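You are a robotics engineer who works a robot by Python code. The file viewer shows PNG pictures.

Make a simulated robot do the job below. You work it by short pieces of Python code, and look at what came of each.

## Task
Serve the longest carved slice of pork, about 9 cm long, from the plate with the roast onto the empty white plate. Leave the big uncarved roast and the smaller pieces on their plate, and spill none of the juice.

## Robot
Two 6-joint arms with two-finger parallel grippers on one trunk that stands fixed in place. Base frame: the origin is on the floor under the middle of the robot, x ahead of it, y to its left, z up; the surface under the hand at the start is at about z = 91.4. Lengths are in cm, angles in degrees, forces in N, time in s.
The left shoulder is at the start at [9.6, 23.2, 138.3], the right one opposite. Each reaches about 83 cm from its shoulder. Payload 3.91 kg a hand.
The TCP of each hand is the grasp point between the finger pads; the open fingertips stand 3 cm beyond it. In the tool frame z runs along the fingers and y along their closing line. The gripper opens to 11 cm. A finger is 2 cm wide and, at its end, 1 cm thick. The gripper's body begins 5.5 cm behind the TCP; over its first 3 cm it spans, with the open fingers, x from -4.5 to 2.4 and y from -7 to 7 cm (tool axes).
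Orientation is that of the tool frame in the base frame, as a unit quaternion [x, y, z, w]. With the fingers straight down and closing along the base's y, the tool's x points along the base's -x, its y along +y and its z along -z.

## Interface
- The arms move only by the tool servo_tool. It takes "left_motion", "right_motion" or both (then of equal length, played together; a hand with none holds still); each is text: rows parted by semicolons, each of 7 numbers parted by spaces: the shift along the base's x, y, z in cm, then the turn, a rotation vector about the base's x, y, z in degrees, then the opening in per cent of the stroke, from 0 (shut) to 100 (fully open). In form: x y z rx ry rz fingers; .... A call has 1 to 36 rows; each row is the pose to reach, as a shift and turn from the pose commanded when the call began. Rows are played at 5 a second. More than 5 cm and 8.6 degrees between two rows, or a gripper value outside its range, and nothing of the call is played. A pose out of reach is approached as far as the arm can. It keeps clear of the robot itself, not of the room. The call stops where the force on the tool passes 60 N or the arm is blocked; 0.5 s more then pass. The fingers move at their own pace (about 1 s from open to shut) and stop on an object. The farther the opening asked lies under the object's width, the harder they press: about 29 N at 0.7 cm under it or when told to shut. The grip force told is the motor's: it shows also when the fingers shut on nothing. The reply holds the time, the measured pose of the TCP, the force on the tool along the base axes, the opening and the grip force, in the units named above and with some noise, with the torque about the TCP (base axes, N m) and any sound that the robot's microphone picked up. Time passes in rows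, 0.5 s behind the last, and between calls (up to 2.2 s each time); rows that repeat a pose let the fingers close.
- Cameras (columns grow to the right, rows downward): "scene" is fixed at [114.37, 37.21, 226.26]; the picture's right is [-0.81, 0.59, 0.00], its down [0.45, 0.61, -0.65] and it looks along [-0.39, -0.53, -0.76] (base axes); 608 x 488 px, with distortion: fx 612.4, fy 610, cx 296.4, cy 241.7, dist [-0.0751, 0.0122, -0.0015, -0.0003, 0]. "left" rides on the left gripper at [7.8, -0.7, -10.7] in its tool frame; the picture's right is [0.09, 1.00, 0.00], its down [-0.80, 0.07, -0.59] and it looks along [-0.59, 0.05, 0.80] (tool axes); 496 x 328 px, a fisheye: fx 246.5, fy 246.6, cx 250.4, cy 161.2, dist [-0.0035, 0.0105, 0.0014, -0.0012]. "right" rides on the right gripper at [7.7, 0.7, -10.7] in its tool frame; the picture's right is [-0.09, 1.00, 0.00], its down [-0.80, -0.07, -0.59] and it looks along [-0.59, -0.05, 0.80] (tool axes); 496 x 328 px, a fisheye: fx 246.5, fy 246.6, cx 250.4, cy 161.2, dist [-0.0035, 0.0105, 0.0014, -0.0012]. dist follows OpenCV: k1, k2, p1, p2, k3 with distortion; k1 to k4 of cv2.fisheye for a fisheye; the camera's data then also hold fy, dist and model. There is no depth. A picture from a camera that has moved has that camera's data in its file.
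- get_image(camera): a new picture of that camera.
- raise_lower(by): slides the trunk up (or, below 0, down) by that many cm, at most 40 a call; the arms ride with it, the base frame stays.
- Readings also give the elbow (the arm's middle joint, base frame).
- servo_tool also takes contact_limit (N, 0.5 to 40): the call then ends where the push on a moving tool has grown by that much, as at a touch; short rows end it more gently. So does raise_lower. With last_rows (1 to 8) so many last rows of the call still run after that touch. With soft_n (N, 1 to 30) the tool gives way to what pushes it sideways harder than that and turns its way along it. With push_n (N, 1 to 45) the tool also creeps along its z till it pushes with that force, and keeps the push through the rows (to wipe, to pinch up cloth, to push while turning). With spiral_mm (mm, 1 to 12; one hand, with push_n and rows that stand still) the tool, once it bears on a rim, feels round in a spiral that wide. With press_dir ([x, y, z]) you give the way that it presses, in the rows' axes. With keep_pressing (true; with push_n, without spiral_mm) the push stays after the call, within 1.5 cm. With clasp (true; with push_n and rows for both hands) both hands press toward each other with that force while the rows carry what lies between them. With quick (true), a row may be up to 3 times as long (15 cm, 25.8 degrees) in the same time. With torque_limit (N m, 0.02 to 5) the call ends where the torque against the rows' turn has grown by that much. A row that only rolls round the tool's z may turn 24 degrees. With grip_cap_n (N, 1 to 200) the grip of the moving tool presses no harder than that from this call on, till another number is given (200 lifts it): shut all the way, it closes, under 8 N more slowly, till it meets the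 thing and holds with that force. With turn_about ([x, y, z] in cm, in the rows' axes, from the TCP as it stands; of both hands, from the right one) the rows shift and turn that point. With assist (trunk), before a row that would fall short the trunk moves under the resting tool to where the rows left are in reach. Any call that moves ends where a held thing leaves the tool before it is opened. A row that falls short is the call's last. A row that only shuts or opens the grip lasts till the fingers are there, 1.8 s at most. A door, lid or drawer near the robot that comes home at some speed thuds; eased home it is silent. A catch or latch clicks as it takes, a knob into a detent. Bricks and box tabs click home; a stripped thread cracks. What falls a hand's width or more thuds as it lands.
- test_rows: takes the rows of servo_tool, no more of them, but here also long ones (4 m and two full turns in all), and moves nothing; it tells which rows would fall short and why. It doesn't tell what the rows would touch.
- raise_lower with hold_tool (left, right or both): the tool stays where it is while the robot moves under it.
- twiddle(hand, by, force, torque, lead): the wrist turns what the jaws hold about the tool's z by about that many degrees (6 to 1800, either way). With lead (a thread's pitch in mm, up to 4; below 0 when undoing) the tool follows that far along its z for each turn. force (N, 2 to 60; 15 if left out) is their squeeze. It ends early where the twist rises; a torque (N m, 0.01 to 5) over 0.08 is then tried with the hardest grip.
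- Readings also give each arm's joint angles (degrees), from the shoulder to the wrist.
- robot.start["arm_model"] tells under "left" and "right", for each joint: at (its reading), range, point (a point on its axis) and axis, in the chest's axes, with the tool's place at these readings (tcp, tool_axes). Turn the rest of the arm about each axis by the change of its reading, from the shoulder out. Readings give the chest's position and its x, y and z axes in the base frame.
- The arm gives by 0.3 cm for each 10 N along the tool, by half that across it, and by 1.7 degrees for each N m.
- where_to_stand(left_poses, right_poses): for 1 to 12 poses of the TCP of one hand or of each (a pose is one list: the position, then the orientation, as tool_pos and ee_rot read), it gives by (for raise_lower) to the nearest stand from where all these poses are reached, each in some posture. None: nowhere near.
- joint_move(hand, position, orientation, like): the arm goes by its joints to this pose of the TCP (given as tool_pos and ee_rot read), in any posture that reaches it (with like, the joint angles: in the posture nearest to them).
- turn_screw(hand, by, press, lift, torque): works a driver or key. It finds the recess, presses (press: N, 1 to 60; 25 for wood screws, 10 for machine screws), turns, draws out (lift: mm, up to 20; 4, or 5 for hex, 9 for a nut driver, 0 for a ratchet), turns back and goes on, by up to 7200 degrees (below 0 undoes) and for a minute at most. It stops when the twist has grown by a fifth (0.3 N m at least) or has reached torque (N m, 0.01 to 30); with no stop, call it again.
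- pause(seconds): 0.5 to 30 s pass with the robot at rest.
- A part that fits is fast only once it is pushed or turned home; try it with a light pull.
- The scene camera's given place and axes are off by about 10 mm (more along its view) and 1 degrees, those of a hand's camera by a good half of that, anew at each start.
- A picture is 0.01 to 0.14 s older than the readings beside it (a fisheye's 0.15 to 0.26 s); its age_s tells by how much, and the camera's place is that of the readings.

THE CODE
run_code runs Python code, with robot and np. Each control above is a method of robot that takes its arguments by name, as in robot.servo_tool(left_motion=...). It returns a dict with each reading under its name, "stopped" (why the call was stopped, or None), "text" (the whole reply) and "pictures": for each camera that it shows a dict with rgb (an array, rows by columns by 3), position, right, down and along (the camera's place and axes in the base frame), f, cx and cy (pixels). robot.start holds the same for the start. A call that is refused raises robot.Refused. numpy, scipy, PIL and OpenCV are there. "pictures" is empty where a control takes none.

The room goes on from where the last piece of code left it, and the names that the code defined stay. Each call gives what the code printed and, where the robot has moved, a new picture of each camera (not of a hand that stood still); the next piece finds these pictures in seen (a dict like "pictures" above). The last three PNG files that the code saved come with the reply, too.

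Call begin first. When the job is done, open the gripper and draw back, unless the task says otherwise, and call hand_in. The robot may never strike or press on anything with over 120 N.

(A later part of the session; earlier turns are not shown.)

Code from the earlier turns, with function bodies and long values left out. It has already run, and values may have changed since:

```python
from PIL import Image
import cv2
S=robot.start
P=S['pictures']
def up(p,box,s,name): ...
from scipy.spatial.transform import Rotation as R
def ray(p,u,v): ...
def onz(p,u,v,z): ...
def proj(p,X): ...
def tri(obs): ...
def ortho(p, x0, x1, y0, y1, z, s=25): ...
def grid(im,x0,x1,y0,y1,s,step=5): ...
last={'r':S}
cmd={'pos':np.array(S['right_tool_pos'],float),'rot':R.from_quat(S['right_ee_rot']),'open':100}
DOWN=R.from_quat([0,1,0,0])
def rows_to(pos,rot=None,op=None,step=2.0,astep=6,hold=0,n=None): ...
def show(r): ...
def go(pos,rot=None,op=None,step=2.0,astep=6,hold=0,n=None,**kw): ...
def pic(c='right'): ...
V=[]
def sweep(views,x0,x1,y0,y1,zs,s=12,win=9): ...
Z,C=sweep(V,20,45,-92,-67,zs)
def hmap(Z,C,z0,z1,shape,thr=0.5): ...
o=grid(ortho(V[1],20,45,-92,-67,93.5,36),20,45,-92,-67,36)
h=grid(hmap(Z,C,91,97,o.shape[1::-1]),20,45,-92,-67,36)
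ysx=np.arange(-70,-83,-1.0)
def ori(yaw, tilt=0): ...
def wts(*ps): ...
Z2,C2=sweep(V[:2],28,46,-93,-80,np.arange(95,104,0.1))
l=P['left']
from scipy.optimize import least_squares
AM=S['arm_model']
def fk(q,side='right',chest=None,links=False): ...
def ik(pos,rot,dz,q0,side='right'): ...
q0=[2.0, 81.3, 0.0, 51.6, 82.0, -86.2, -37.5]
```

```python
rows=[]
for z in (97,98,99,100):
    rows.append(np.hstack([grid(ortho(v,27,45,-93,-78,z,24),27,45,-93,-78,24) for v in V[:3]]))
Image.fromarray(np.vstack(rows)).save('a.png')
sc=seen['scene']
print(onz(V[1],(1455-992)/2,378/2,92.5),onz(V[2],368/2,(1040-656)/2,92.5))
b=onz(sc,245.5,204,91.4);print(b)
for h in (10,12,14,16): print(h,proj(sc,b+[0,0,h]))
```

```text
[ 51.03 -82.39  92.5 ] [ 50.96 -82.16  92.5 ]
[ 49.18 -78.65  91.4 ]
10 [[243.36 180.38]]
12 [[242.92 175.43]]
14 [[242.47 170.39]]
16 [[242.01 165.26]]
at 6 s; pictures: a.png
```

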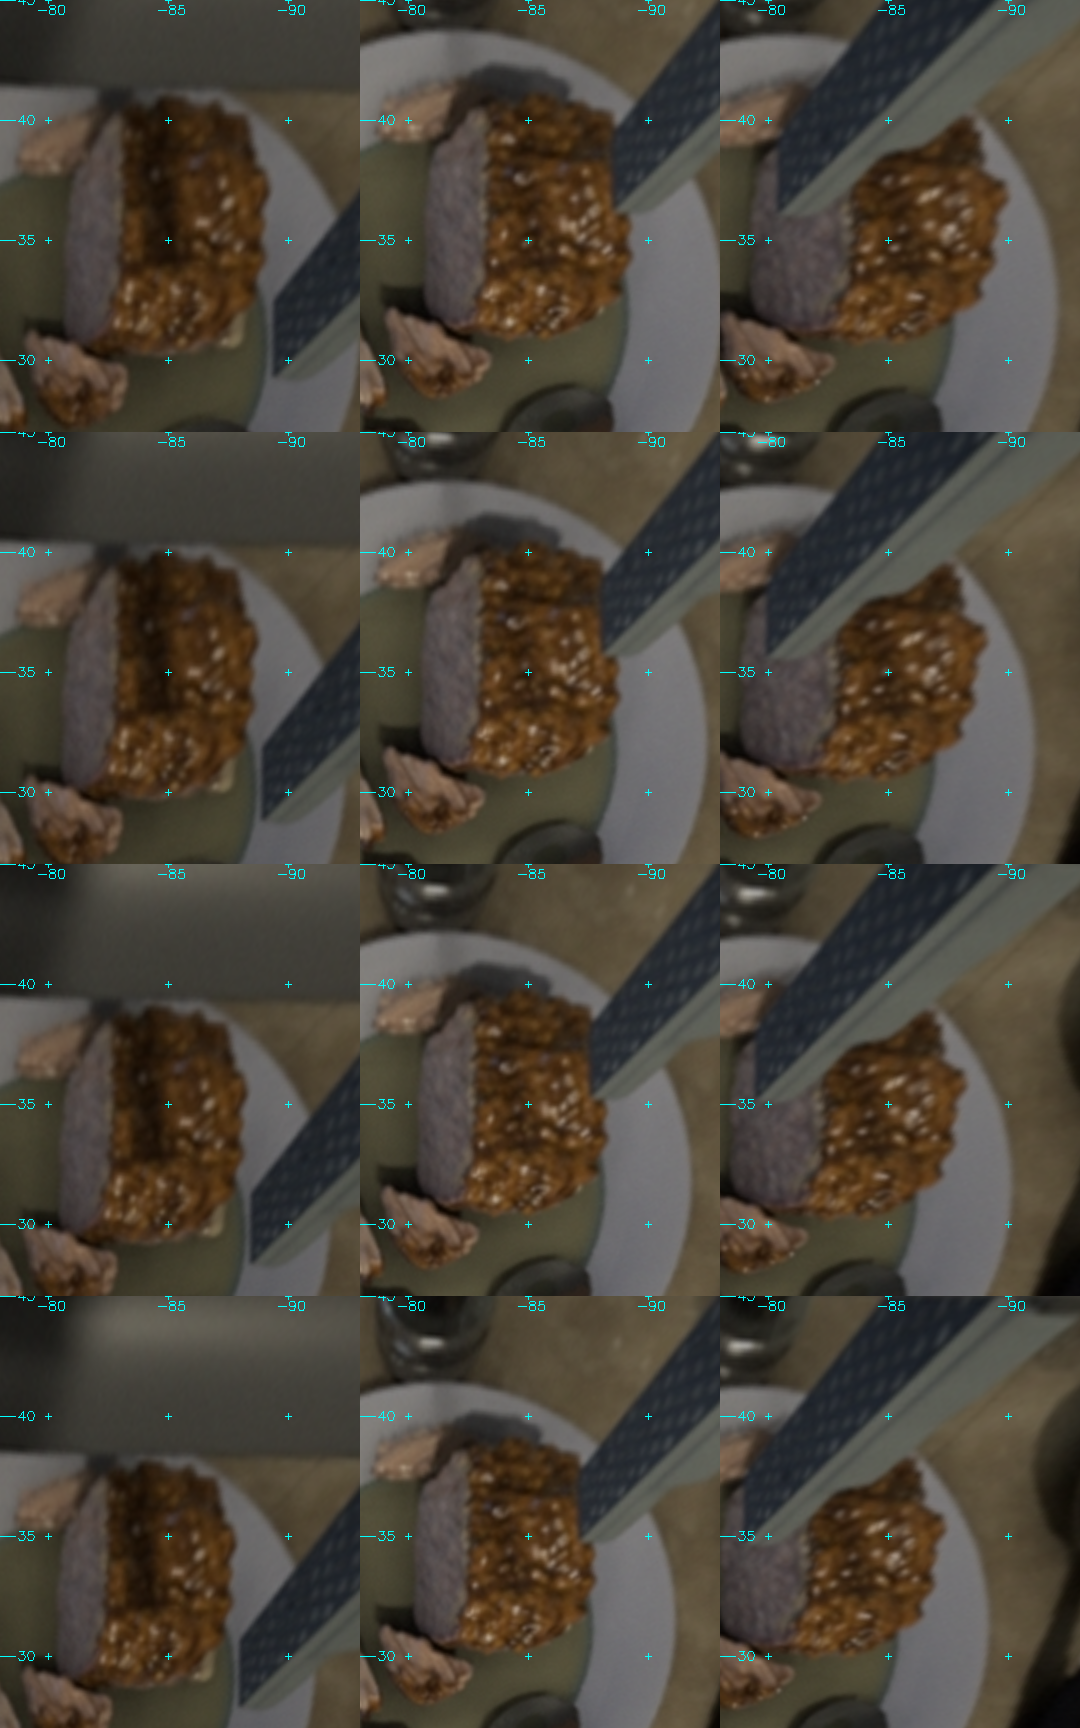

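```python
lm='; '.join('%.2f %.2f 0 0 0 0 100'%(-6*i/9,27*i/9) for i in range(1,10))
print(robot.test_rows(left_motion=lm)['text'])
r=robot.servo_tool(left_motion=lm); print(r['stopped'],r['left_tool_pos'],r['left_joint angles'])
cmd['pos']=np.array(r['right_tool_pos'],float); print(cmd['pos'])
r=go((34,-76,110),hold=1)
```

```text
left hand would fall short: row 1, 2, 3, 4, 5, 6, 7, 8, 9 (row 1: joint 2, 5 at its end (1 is at the shoulder); short by 2.5 cm and 0.0 degrees; no clear posture reaches the last pose from here; with assist the robot looks for a place from which the rows are in reach)
None [58.88, -11.12, 117.06] [69.2, -23.3, 0.0, 51.5, -0.9, -116.3, 34.5]
[ 30.54 -69.94 110.15]
stop None | pos [33.78, -75.68, 110.35] rot [0.0, 1.0, 0.002, -0.002] F [-0.1, -0.3, 0.5] T [0.0, -0.01, 0.02] w 11.01 g 0.0 J [-0.2, 82.1, 0.0, 57.5, 83.5, -85.6, -32.3]
  > right joints allow a turn about the tool's z of: [200.0, -140.0]
at 8 s; pictures: scene, right, left
```

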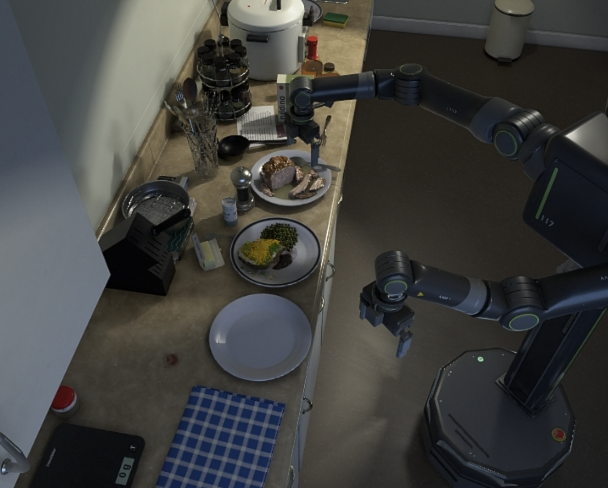

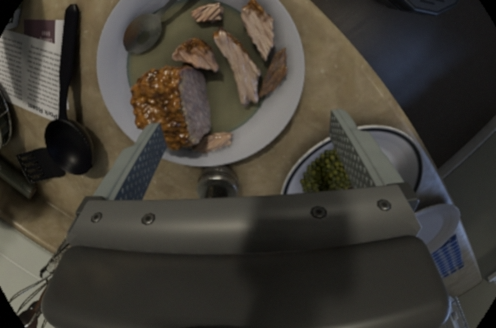

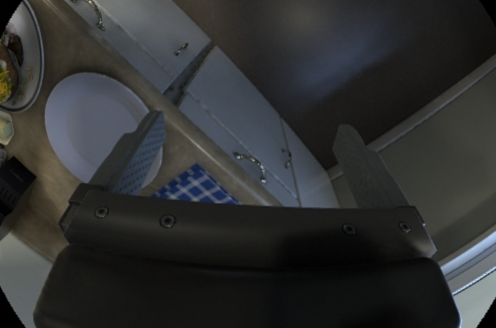

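```python
lm='; '.join('%.2f %.2f %.2f 0 %.2f 0 100'%(3*min(i,4)/4-3*max(0,i-4)/8,27*max(0,i-2)/10,0,-28*min(i,4)/4) for i in range(1,13))
t=robot.test_rows(left_motion=lm)['text'];print(t)
```

```text
left hand would fall short: row 1, 2, 3, 4, 5, 6, 7, 8, 9, 10, 11, 12 (row 1: joint 2, 5 at its end (1 is at the shoulder); short by 0.4 cm and 5.0 degrees; the last pose is in reach with the trunk moved by 5.0 cm; with assist the robot looks for a place from which the rows are in reach)
at 8 s; pictures: scene
```

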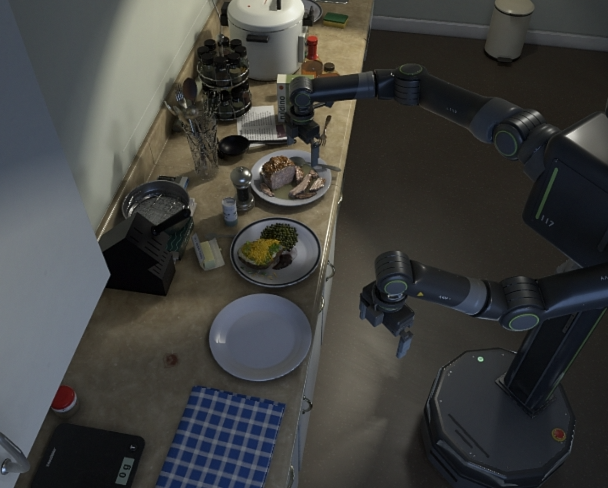

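```python
r=last['r']; qa=np.array(r['left_joint angles']); ch=r['chest position']
qb=np.array([68,12,0,52,0,-95,20.])
p0,r0=fk(qa,'left',ch); rows=[]
for i in range(1,15):
    p,ro=fk(qa+(qb-qa)*i/14,'left',ch)
    rows.append(' '.join('%.2f'%a for a in list(p-p0)+list(np.degrees((ro*r0.inv()).as_rotvec()))+[100]))
print(p0,p,rows[0],rows[-1])
lm='; '.join(rows)
t=robot.test_rows(left_motion=lm)['text'];print(t)
if 'short' not in t:
    r=robot.servo_tool(left_motion=lm); print(r['stopped'],r['left_tool_pos'],r['left_joint angles'])
```

```text
[ 58.4  -10.73 117.15] [ 76.91  24.4  122.16] 1.92 2.03 -0.06 0.02 -1.78 1.23 100.00 18.51 35.13 5.01 8.41 -26.49 14.56 100.00
every row is in reach
None [76.92, 24.43, 122.03] [67.0, 12.2, 0.0, 54.3, 0.1, -96.2, 19.7]
at 13 s; pictures: scene, left
```

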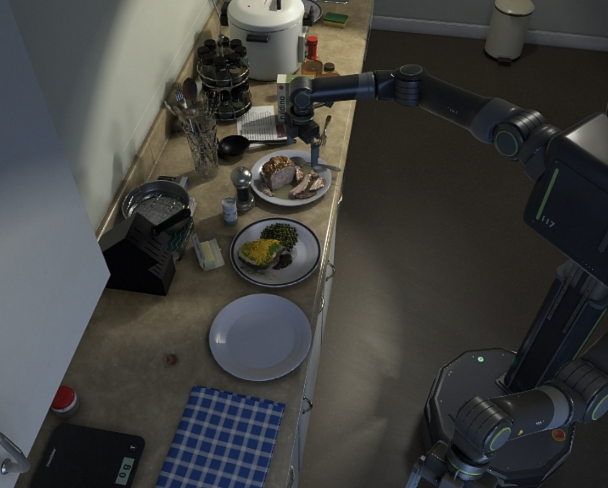

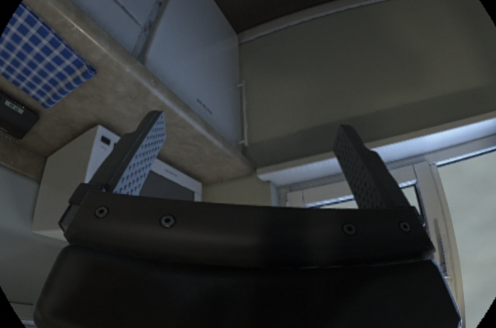

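```python
r=robot.raise_lower(by=-15,hold_tool='right'); show(r); print(r['chest position'],r['right_elbow'],r['left_tool_pos'])
cmd['pos']=np.array(r['right_tool_pos'],float); cmd['rot']=R.from_quat(r['right_ee_rot'])
G=ori(22,12)
txt,*_=rows_to((30.5,-77.6,105),G,30)
print(robot.test_rows(right_motion=txt)['text'])
```

```text
stop None | pos [33.87, -75.79, 110.47] rot [0.0, 1.0, 0.002, -0.002] F [0.3, 0.3, 1.6] T [-0.02, -0.01, -0.02] w 11.01 g 0.1 J [2.4, 97.0, 0.0, 56.4, 94.7, -95.9, -32.9]
[0.64, -0.21, 122.31] [10.41, -57.96, 126.45] [76.89, 24.29, 107.09]
right hand would fall short: row 2, 3, 4, 5 (row 2: the arm can't take that pose from this posture; short by 0.4 cm and 2.0 degrees; the last pose is in reach with the trunk moved by 5.0 cm; with assist the robot looks for a place from which the rows are in reach)
at 15 s; pictures: scene, left
```

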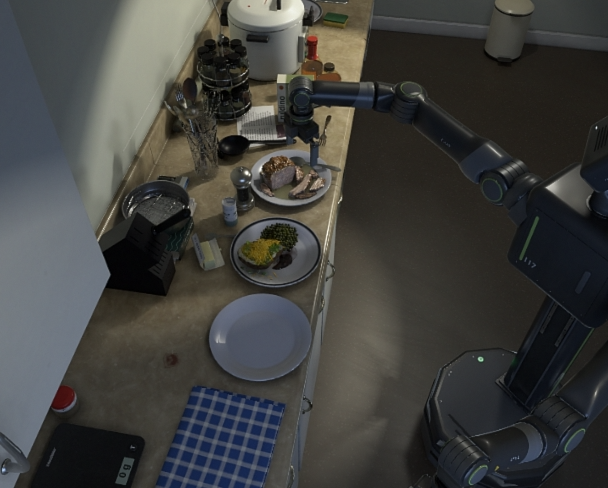

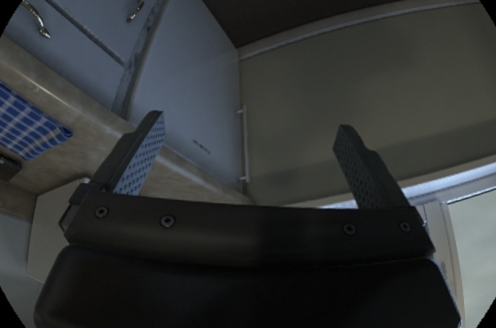

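```python
path=[((32.1,-76.9,95.3),22,12),((32.1,-76.9,100),22,12),((32.1,-76.9,105),22,12),((40,-67,105),15,12),((52,-55,105),5,12),((62,-46,105),-5,12),((72,-38.3,103),-12,12),((72,-38.3,95.2),-12,12)]
for dz in (-5,-8,-10,-12,-15):
    q=q0;print('dz',dz)
    for p,y,t in path:
        q,e=ik(np.array(p),ori(y,t),dz,q); print(p,q,round(e,2))
```

```text
dz -5
(32.1, -76.9, 95.3) [  1.92  70.99   0.    40.58  87.68 -72.93 -72.07] 0.0
(32.1, -76.9, 100) [ -3.09  77.08   0.    47.35  93.77 -74.26 -67.64] 0.0
(32.1, -76.9, 105) [ -7.89  83.99   0.    51.73 101.18 -75.06 -64.98] 0.0
(40, -67, 105) [ -3.26  80.92   0.    74.27  88.59 -74.33 -32.58] 0.0
(52, -55, 105) [ 22.26  58.04   0.    80.62  57.98 -94.63  -7.31] 0.0
(62, -46, 105) [  39.51   39.04    0.     70.72   35.23 -101.08    2.22] 0.0
(72, -38.3, 103) [ 57.51  25.18   0.    40.26  19.03 -88.07   5.86] 0.0
(72, -38.3, 95.2) [ 58.11  22.71   0.    24.43  18.1  -72.98   2.91] 0.0
dz -8
(32.1, -76.9, 95.3) [ -1.38  74.84   0.    45.25  91.48 -73.85 -68.99] 0.0
(32.1, -76.9, 100) [ -5.97  81.17   0.    50.27  98.08 -74.8  -65.81] 0.0
(32.1, -76.9, 105) [-10.94  88.38   0.    53.26 106.25 -75.29 -64.31] 0.0
(40, -67, 105) [ -4.56  85.56   0.    75.51  93.17 -74.36 -31.79] 0.0
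(52, -55, 105) [ 24.09  60.43   0.    82.    60.3  -97.4   -5.84] 0.0
(62, -46, 105) [  41.61   40.48    0.     72.25   36.53 -104.64    3.19] 0.0
(72, -38.3, 103) [ 58.73  26.12   0.    43.29  19.47 -92.35   6.44] 0.0
(72, -38.3, 95.2) [ 56.91  23.66   0.    32.58  18.36 -79.83   4.42] 0.0
dz -10
(32.1, -76.9, 95.3) [ -3.38  77.49   0.    47.68  94.19 -74.32 -67.42] 0.0
(32.1, -76.9, 100) [ -7.89  83.99   0.    51.73 101.18 -75.06 -64.98] 0.0
(32.1, -76.9, 105) [-13.22  91.46   0.    53.85 110.03 -75.33 -64.26] 0.0
(40, -67, 105) [ -5.53  88.77   0.    76.02  96.45 -74.23 -31.57] 0.0
(52, -55, 105) [ 25.53  61.92   0.    82.63  61.76 -99.28  -5.02] 0.0
(62, -46, 105) [  43.2    41.39    0.     72.97   37.33 -106.91    3.73] 0.0
(72, -38.3, 103) [ 59.82  26.73   0.    44.76  19.75 -94.93   6.73] 0.0
(72, -38.3, 95.2) [ 56.9   24.3    0.    36.32  18.62 -83.53   5.11] 0.0
dz -12
(32.1, -76.9, 95.3) [ -5.31  80.2    0.    49.67  97.04 -74.69 -66.18] 0.0
(32.1, -76.9, 100) [ -9.89  86.89   0.    52.83 104.49 -75.24 -64.46] 0.0
(32.1, -76.9, 105) [-15.91  94.73   0.    54.12 114.31 -75.23 -64.6 ] 0.0
(40, -67, 105) [ -6.68  92.13   0.    76.27 100.   -73.95 -31.63] 0.0
(52, -55, 105) [  27.17   63.3     0.     83.05   63.1  -101.2    -4.31] 0.0
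(62, -46, 105) [  44.92   42.25    0.     73.45   38.06 -109.12    4.18] 0.0
(72, -38.3, 103) [ 61.1   27.32   0.    45.84  20.   -97.33   6.94] 0.0
(72, -38.3, 95.2) [ 57.27  24.93   0.    39.26  18.91 -86.84   5.67] 0.0
dz -15
(32.1, -76.9, 95.3) [ -8.19  84.42   0.    51.92 101.66 -75.09 -64.88] 0.0
(32.1, -76.9, 100) [-13.22  91.46   0.    53.85 110.03 -75.33 -64.26] 0.0
(32.1, -76.9, 105) [-21.99 100.47   0.    53.83 122.94 -74.38 -66.26] 0.0
(40, -67, 105) [ -9.16  97.65   0.    76.17 106.16 -73.04 -32.4 ] 0.0
(52, -55, 105) [  29.99   65.11    0.     83.26   64.82 -104.21   -3.5 ] 0.0
(62, -46, 105) [  47.77   43.41    0.     73.72   38.97 -112.31    4.67] 0.0
(72, -38.3, 103) [  63.34   28.17    0.     46.78   20.28 -100.6     7.11] 0.0
(72, -38.3, 95.2) [ 58.35  25.87   0.    42.59  19.36 -91.26   6.31] 0.0
at 15 s; pictures: none, as the robot has not moved
```

```python
r=robot.raise_lower(by=7,hold_tool='right'); show(r); print(r['chest position'],r['right_elbow'])
cmd['pos']=np.array(r['right_tool_pos'],float); cmd['rot']=R.from_quat(r['right_ee_rot'])
def testpath(ps):
    rows=[]
    for p,y,t in ps:
        d=np.array(p)-cmd['pos']; rv=np.degrees((ori(y,t)*cmd['rot'].inv()).as_rotvec())
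        rows.append(' '.join('%.2f'%a for a in list(d)+list(rv)+[30]))
    print(robot.test_rows(right_motion='; '.join(rows))['text'])
testpath([path[2],path[1]]+path)
```

```text
stop None | pos [33.86, -75.75, 110.35] rot [0.0, 1.0, 0.002, -0.002] F [-0.7, -0.4, 0.0] T [-0.02, 0.01, -0.01] w 11.01 g 0.0 J [-1.1, 91.2, 0.0, 58.3, 91.6, -89.8, -31.9]
[0.48, -0.31, 129.0] [9.73, -58.28, 129.7]
every row is in reach
at 17 s; pictures: scene, left
```

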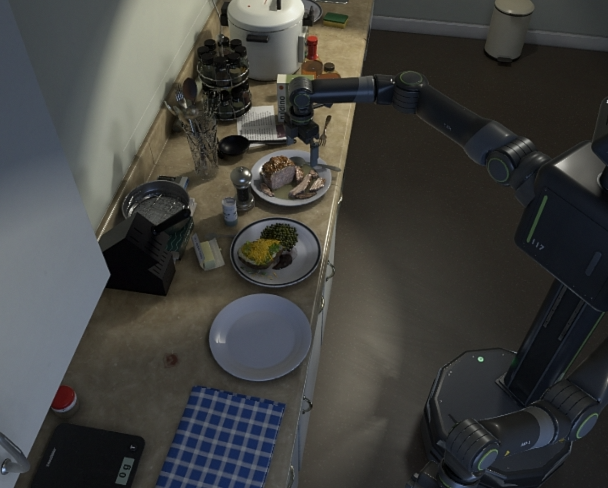

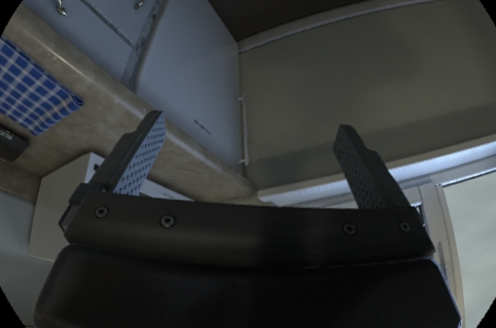

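```python
r=go((32.1,-76.9,105),G,30,hold=5); W=[pic()]
r=go((32.1,-76.9,101),G,30,step=1,hold=3); W.append(pic())
up(W[0],(120,20,380,230),4,'a.png');up(W[1],(120,20,380,230),4,'b.png')
```

```text
stop None | pos [31.96, -76.9, 104.88] rot [-0.186, 0.977, 0.018, 0.104] F [0.6, -0.7, 0.4] T [-0.04, -0.02, 0.0] w 3.31 g 0.0 J [-17.6, 91.7, 0.0, 56.2, 112.7, -71.1, -64.0]
  > right joints allow a turn about the tool's z of: [230.0, -100.0]
stop None | pos [31.97, -76.71, 101.06] rot [-0.191, 0.976, 0.019, 0.103] F [-0.9, 0.2, 0.2] T [-0.01, 0.02, -0.01] w 3.31 g 0.2 J [-12.2, 85.1, 0.0, 54.6, 104.3, -72.0, -64.4]
  > right joints allow a turn about the tool's z of: [230.0, -100.0]
at 21 s; pictures: scene, right, a.png, b.png
```

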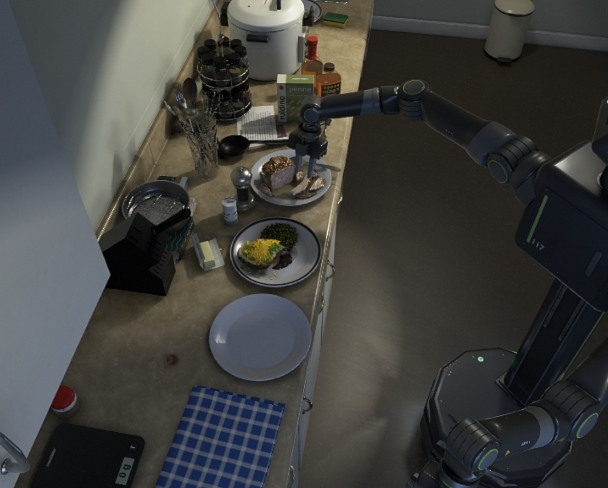

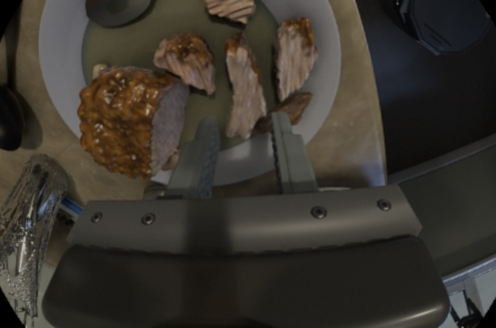

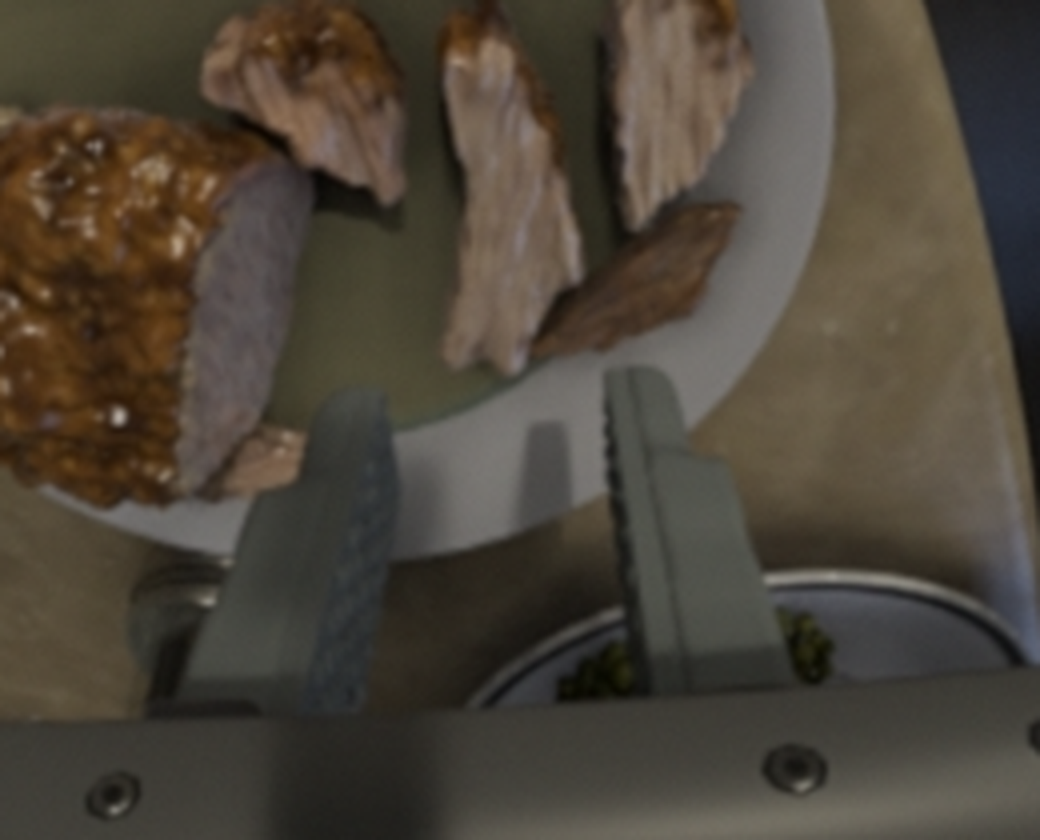

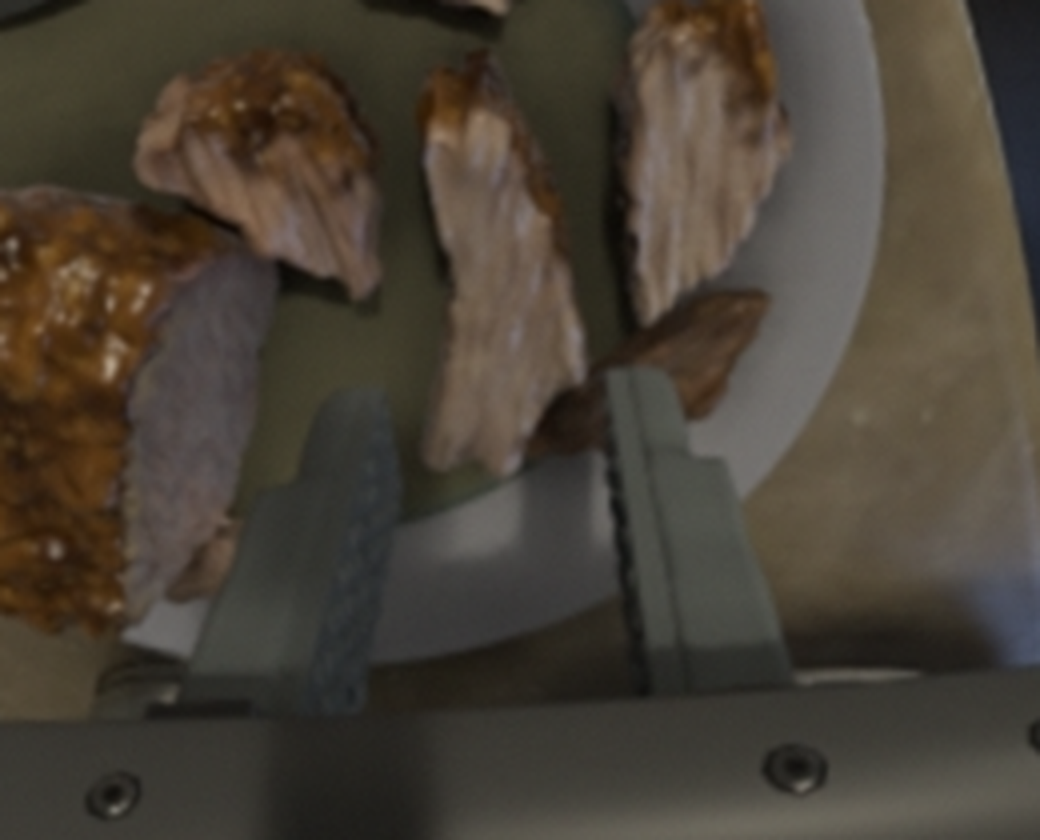

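```python
def toolpts(r,pts):
    return np.array(r['right_tool_pos'])+R.from_quat(r['right_ee_rot']).apply(pts)
w=1.655
for nm,pt in dict(Lin=(1,-w,3),Lout=(1,-w-1,3),Rin=(1,w,3),Rout=(1,w+1,3),Lin2=(-1,-w,3),Rin2=(-1,w,3)).items():
    print(nm,(proj(W[1],toolpts(last['r'],pt))[0]-[120,20])*4)
ex=np.array([np.cos(np.radians(22)),np.sin(np.radians(22)),0]); ey=np.array([-ex[1],ex[0],0])
B=np.array([32.1,-76.9,101])
for d in (4*ex+2.5*ey,4*ex-0.5*ey):
    go(B+d+[0,0,1.5],G,30,step=1.2,hold=3); W.append(pic())
go(B,G,30,step=1.2,hold=3); W.append(pic())
```

```text
Lin [411.78 404.18]
Lout [348.94 410.23]
Rin [625.89 387.08]
Rout [690.32 382.99]
Lin2 [429.45 511.42]
Rin2 [629.79 496.4 ]
stop None | pos [34.73, -72.91, 102.51] rot [-0.191, 0.976, 0.019, 0.103] F [0.3, -0.3, -0.2] T [0.0, 0.0, -0.02] w 3.31 g 0.1 J [-15.1, 88.6, 0.0, 65.1, 105.5, -68.9, -54.6]
  > right joints allow a turn about the tool's z of: [220.0, -110.0]
stop None | pos [35.94, -75.8, 102.46] rot [-0.191, 0.976, 0.02, 0.103] F [-1.0, -0.2, 0.8] T [-0.01, -0.01, 0.02] w 3.31 g 0.1 J [-0.8, 82.2, 0.0, 53.3, 94.7, -78.3, -60.4]
  > right joints allow a turn about the tool's z of: [230.0, -110.0]
stop None | pos [32.03, -76.98, 101.02] rot [-0.191, 0.976, 0.02, 0.103] F [0.5, -0.4, -0.6] T [0.02, 0.0, 0.01] w 3.31 g 0.0 J [-11.5, 84.8, 0.0, 53.8, 103.8, -72.4, -64.8]
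  > right joints allow a turn about the tool's z of: [230.0, -100.0]
at 25 s; pictures: scene
```

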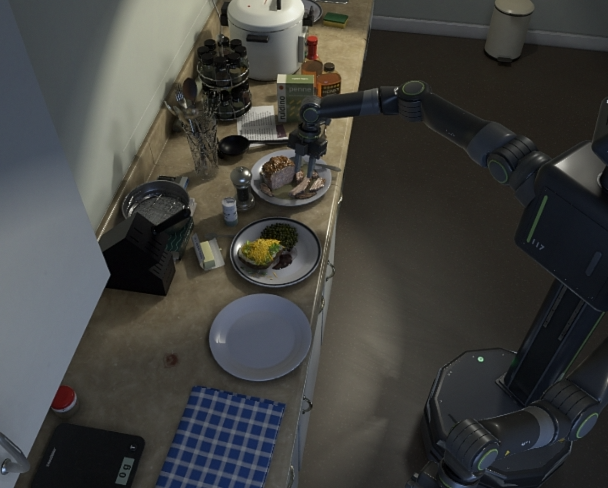

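```python
def fix(p):
    q=dict(p); q['position']=np.array(p['position'])+0.35*np.array(p['right'])+0.15*np.array(p['down']); return q
WF=[fix(p) for p in W]
x0,x1,y0,y1=26,40,-83,-70
Z,C=sweep(WF,x0,x1,y0,y1,np.arange(91,96.5,0.05),s=20,win=8)
ysx=np.arange(-73,-81,-.5)
print('    ',ysx)
for x in np.arange(38,27,-1.0):
    print(x,np.array([Z[int((x1-x)*20),int((y1-y)*20)] if C[int((x1-x)*20),int((y1-y)*20)]>.5 else 0 for y in ysx]).round(1))
def foot(im,tip,yaw,w,s):
    ex=np.array([np.cos(np.radians(yaw)),np.sin(np.radians(yaw))]); ey=np.array([-ex[1],ex[0]])
    for sg in (1,-1):
        pts=np.array([np.array(tip[:2])+a*ex+sg*b*ey for a,b in ((-1,w/2),(1,w/2),(1,w/2+1),(-1,w/2+1))])
        cv2.polylines(im,[np.stack([(y1-pts[:,1])*s,(x1-pts[:,0])*s],1).astype(np.int32)],True,(255,0,0),1)
    return im
ims=[foot(grid(ortho(WF[i],x0,x1,y0,y1,93.3,50),x0,x1,y0,y1,50,2),(32.6,-76.5),22,3.3,50) for i in (1,2,3)]
ims.append(foot(grid(hmap(Z,C,91.5,95,ims[0].shape[1::-1]),x0,x1,y0,y1,50,2),(32.6,-76.5),22,3.3,50))
Image.fromarray(np.vstack([np.hstack(ims[:2]),np.hstack(ims[2:])])).save('a.png')
```

```text
[-73.  -73.5 -74.  -74.5 -75.  -75.5 -76.  -76.5 -77.  -77.5 -78.  -78.5 -79.  -79.5 -80.  -80.5]
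38.0 [ 0.   0.  91.8  0.   0.   0.   0.   0.   0.   0.   0.   0.   0.   0.   0.  92.8]
37.0 [ 0.   0.   0.  93.4 93.3  0.  93.2 93.5 93.2 92.9  0.   0.   0.   0.   0.   0. ]
36.0 [ 0.   0.  92.6 93.3 93.3 93.5 93.8 93.7 93.8 93.7  0.   0.   0.   0.   0.   0. ]
35.0 [ 0.   0.  93.1 93.5 93.5 94.1  0.  94.  94.1 94.   0.   0.   0.   0.   0.   0. ]
34.0 [91.   0.   0.   0.   0.   0.   0.   0.  94.2 94.3  0.   0.   0.   0.   0.  92.7]
33.0 [ 0.   0.   0.   0.   0.   0.  94.3 94.3  0.   0.  94.3 93.7 93.5  0.   0.   0. ]
32.0 [93.7 93.6 93.8 93.4  0.   0.   0.   0.   0.  91.9 95.   0.  93.4  0.   0.   0. ]
31.0 [ 0.  91.1  0.  93.9 93.6  0.   0.  93.7  0.   0.   0.   0.  94.3 94.5  0.   0. ]
30.0 [ 0.   0.  91.3 93.9 94.1 94.3  0.   0.   0.   0.   0.   0.   0.   0.   0.   0. ]
29.0 [ 0.   0.   0.   0.  95.5  0.   0.   0.   0.   0.   0.   0.   0.   0.   0.   0. ]
28.0 [0 0 0 0 0 0 0 0 0 0 0 0 0 0 0 0]
at 25 s; pictures: a.png
```

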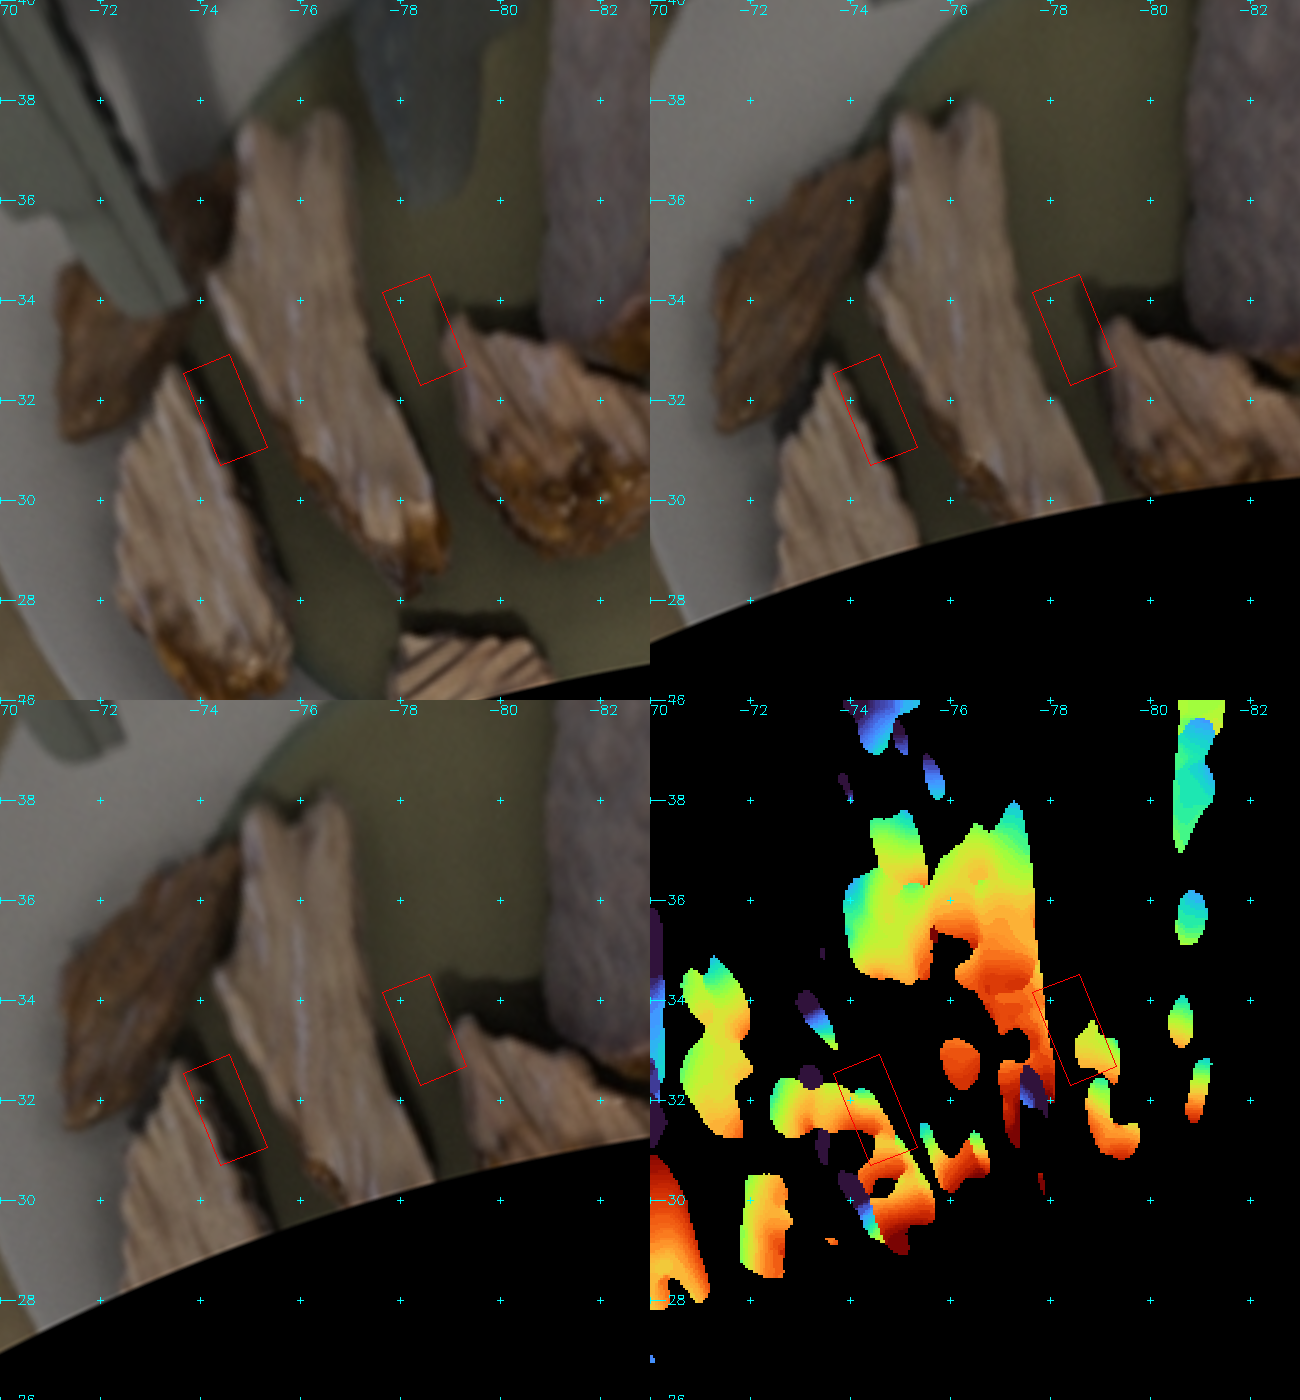

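```python
G=ori(25,12)
r=go((32.25,-76.65,99),G,26.5,step=0.7,hold=3)
r=go((32.25,-76.65,97.8),G,26.5,step=0.4,hold=2,contact_limit=3)
p=pic(); up(p,(150,20,350,190),5,'a.png')
tip=toolpts(r,(0,0,3));print(tip)
Image.fromarray(foot(grid(ortho(fix(p),x0,x1,y0,y1,93.8,60),x0,x1,y0,y1,60,2),tip,25,r['right_grip_width'],60)).save('b.png')
```

```text
stop None | pos [32.12, -76.57, 98.77] rot [-0.216, 0.971, 0.023, 0.103] F [0.5, 1.0, 0.1] T [-0.04, -0.01, 0.01] w 2.92 g 0.1 J [-8.9, 81.5, 0.0, 52.5, 100.2, -73.1, -68.1]
  > right joints allow a turn about the tool's z of: [240.0, -100.0]
stop None | pos [32.15, -76.52, 97.78] rot [-0.216, 0.971, 0.023, 0.103] F [0.7, -0.2, 0.4] T [-0.02, 0.02, -0.02] w 2.92 g 0.0 J [-7.6, 79.9, 0.0, 51.5, 98.4, -73.1, -68.8]
  > right joints allow a turn about the tool's z of: [240.0, -100.0]
[ 32.72 -76.25  94.85]
at 28 s; pictures: scene, right, a.png, b.png
```

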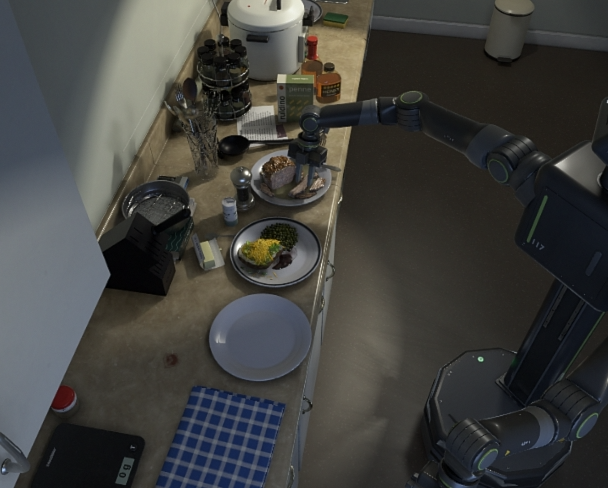

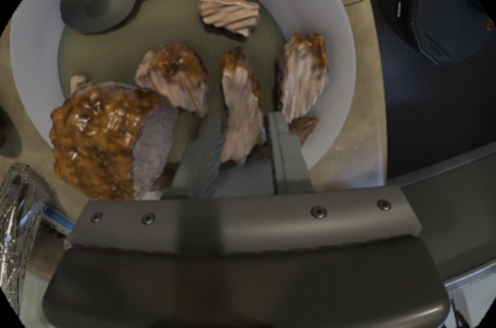

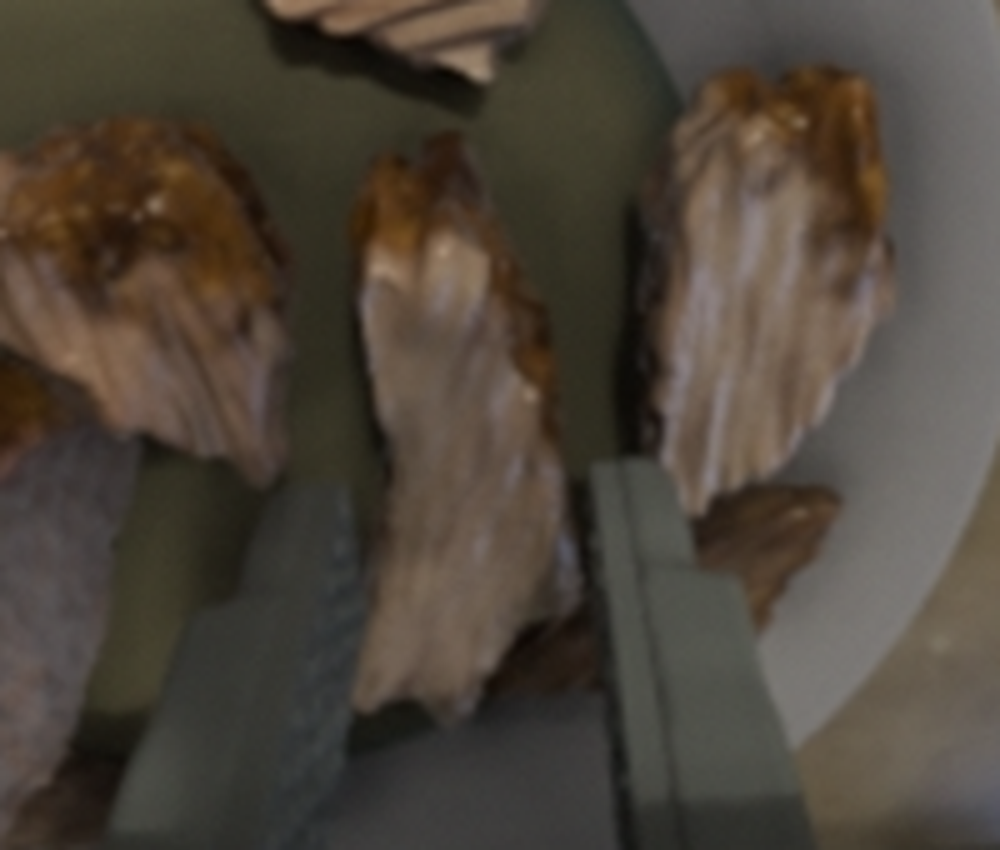

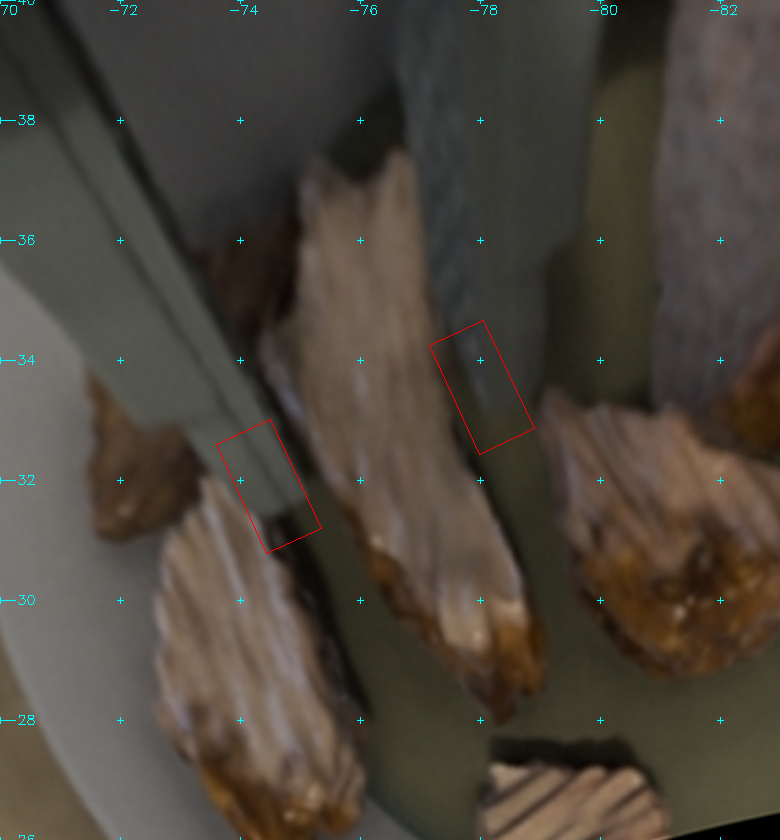

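```python
r=go((32.3,-76.78,97.6),G,26.5,n=1,hold=1)
r=go((32.3,-76.78,95.6),G,26.5,step=0.2,hold=3,contact_limit=2.5)
p=pic(); up(p,(150,20,350,190),5,'a.png')
print(toolpts(r,(0,0,3)))
```

```text
stop None | pos [32.03, -76.68, 97.48] rot [-0.216, 0.971, 0.023, 0.103] F [-0.1, 0.1, 0.7] T [-0.02, 0.02, -0.05] w 2.92 g 0.1 J [-7.0, 79.5, 0.0, 50.9, 97.9, -73.3, -69.1]
  > right joints allow a turn about the tool's z of: [240.0, -100.0]
stop None | pos [32.15, -76.7, 95.57] rot [-0.216, 0.971, 0.023, 0.103] F [-0.8, -0.7, -1.0] T [-0.03, -0.04, 0.0] w 2.91 g 0.1 J [-4.6, 76.6, 0.0, 48.5, 94.6, -73.2, -70.4]
  > right joints allow a turn about the tool's z of: [240.0, -100.0]
[ 32.72 -76.43  92.64]
at 31 s; pictures: scene, right, a.png
```

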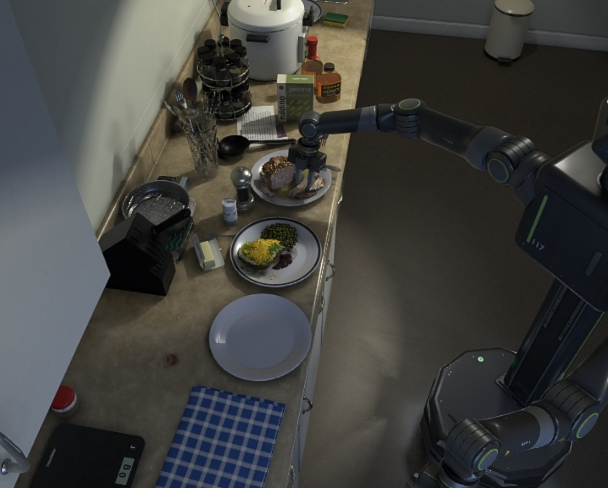

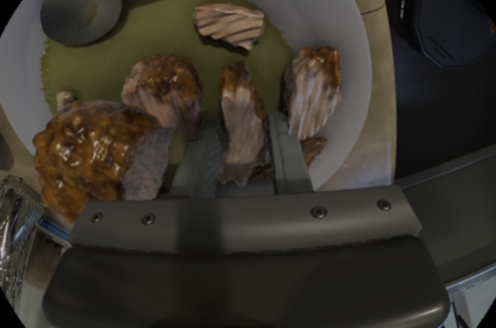

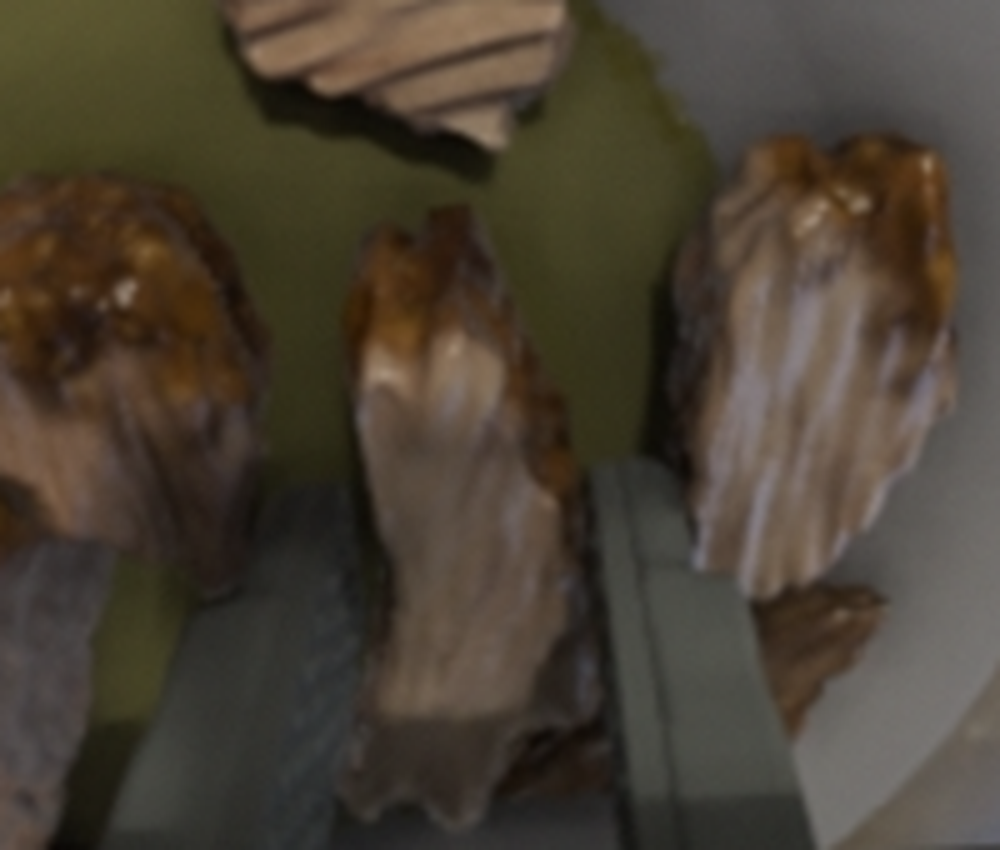

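```python
r=go(cmd['pos'],G,0,n=1,hold=9,grip_cap_n=6)
p=pic(); up(p,(150,20,350,190),5,'a.png')
```

```text
stop None | pos [32.12, -76.73, 95.57] rot [-0.216, 0.971, 0.024, 0.104] F [-0.2, 0.0, 0.5] T [0.04, -0.01, 0.02] w 2.31 g 4.7 J [-4.5, 76.6, 0.0, 48.3, 94.7, -73.4, -70.6]
  > right joints allow a turn about the tool's z of: [240.0, -100.0]
at 37 s; pictures: scene, right, a.png
```

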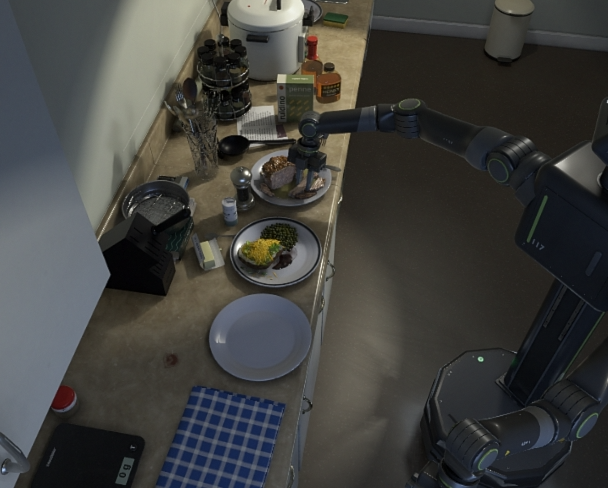

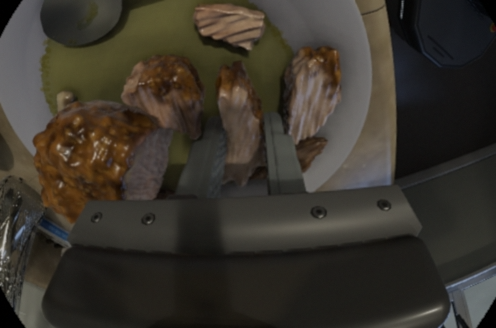

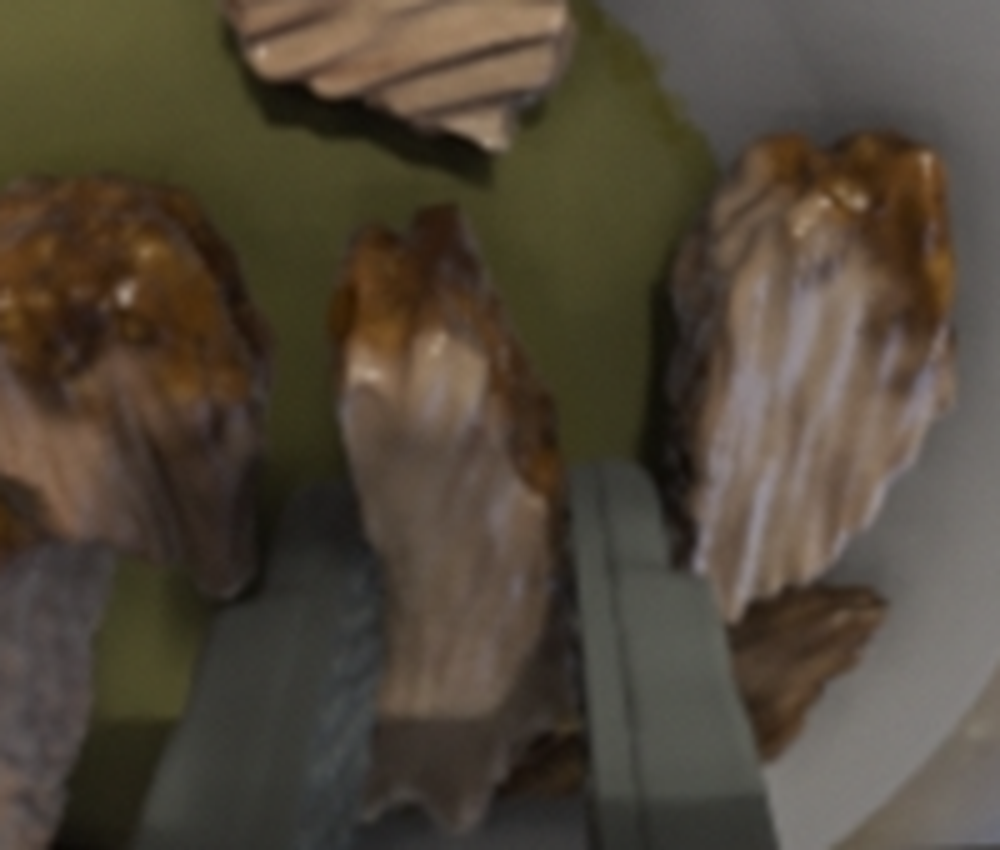

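```python
zg=last['r']['right_tool_pos'][2]
r=go(cmd['pos']+[0,0,1.5],G,0,step=0.15)
r=go(cmd['pos']+[0,0,2.5],G,0,step=0.3)
r=robot.pause(seconds=4); show(r)
p=pic(); up(p,(150,20,350,190),5,'a.png'); up(pic('scene'),(240,125,350,220),8,'b.png')
```

```text
stop None | pos [32.12, -76.76, 96.95] rot [-0.216, 0.971, 0.024, 0.103] F [-0.3, 0.2, 0.1] T [0.01, -0.01, 0.01] w 2.3 g 4.4 J [-5.9, 78.5, 0.0, 49.7, 96.6, -73.6, -69.8]
  > right joints allow a turn about the tool's z of: [240.0, -100.0]
stop None | pos [32.29, -76.58, 99.31] rot [-0.215, 0.971, 0.023, 0.103] F [0.5, 1.1, -0.7] T [-0.05, 0.03, 0.0] w 2.3 g 4.8 J [-9.0, 82.3, 0.0, 52.6, 100.9, -73.5, -68.0]
  > right joints allow a turn about the tool's z of: [240.0, -100.0]
stop None | pos [32.09, -76.61, 99.48] rot [-0.217, 0.97, 0.023, 0.103] F [-0.2, -0.4, -1.0] T [-0.02, -0.02, 0.01] w 2.3 g 3.9 J [-9.1, 82.3, 0.0, 52.7, 101.1, -73.4, -68.1]
at 45 s; pictures: scene, right, a.png, b.png
```

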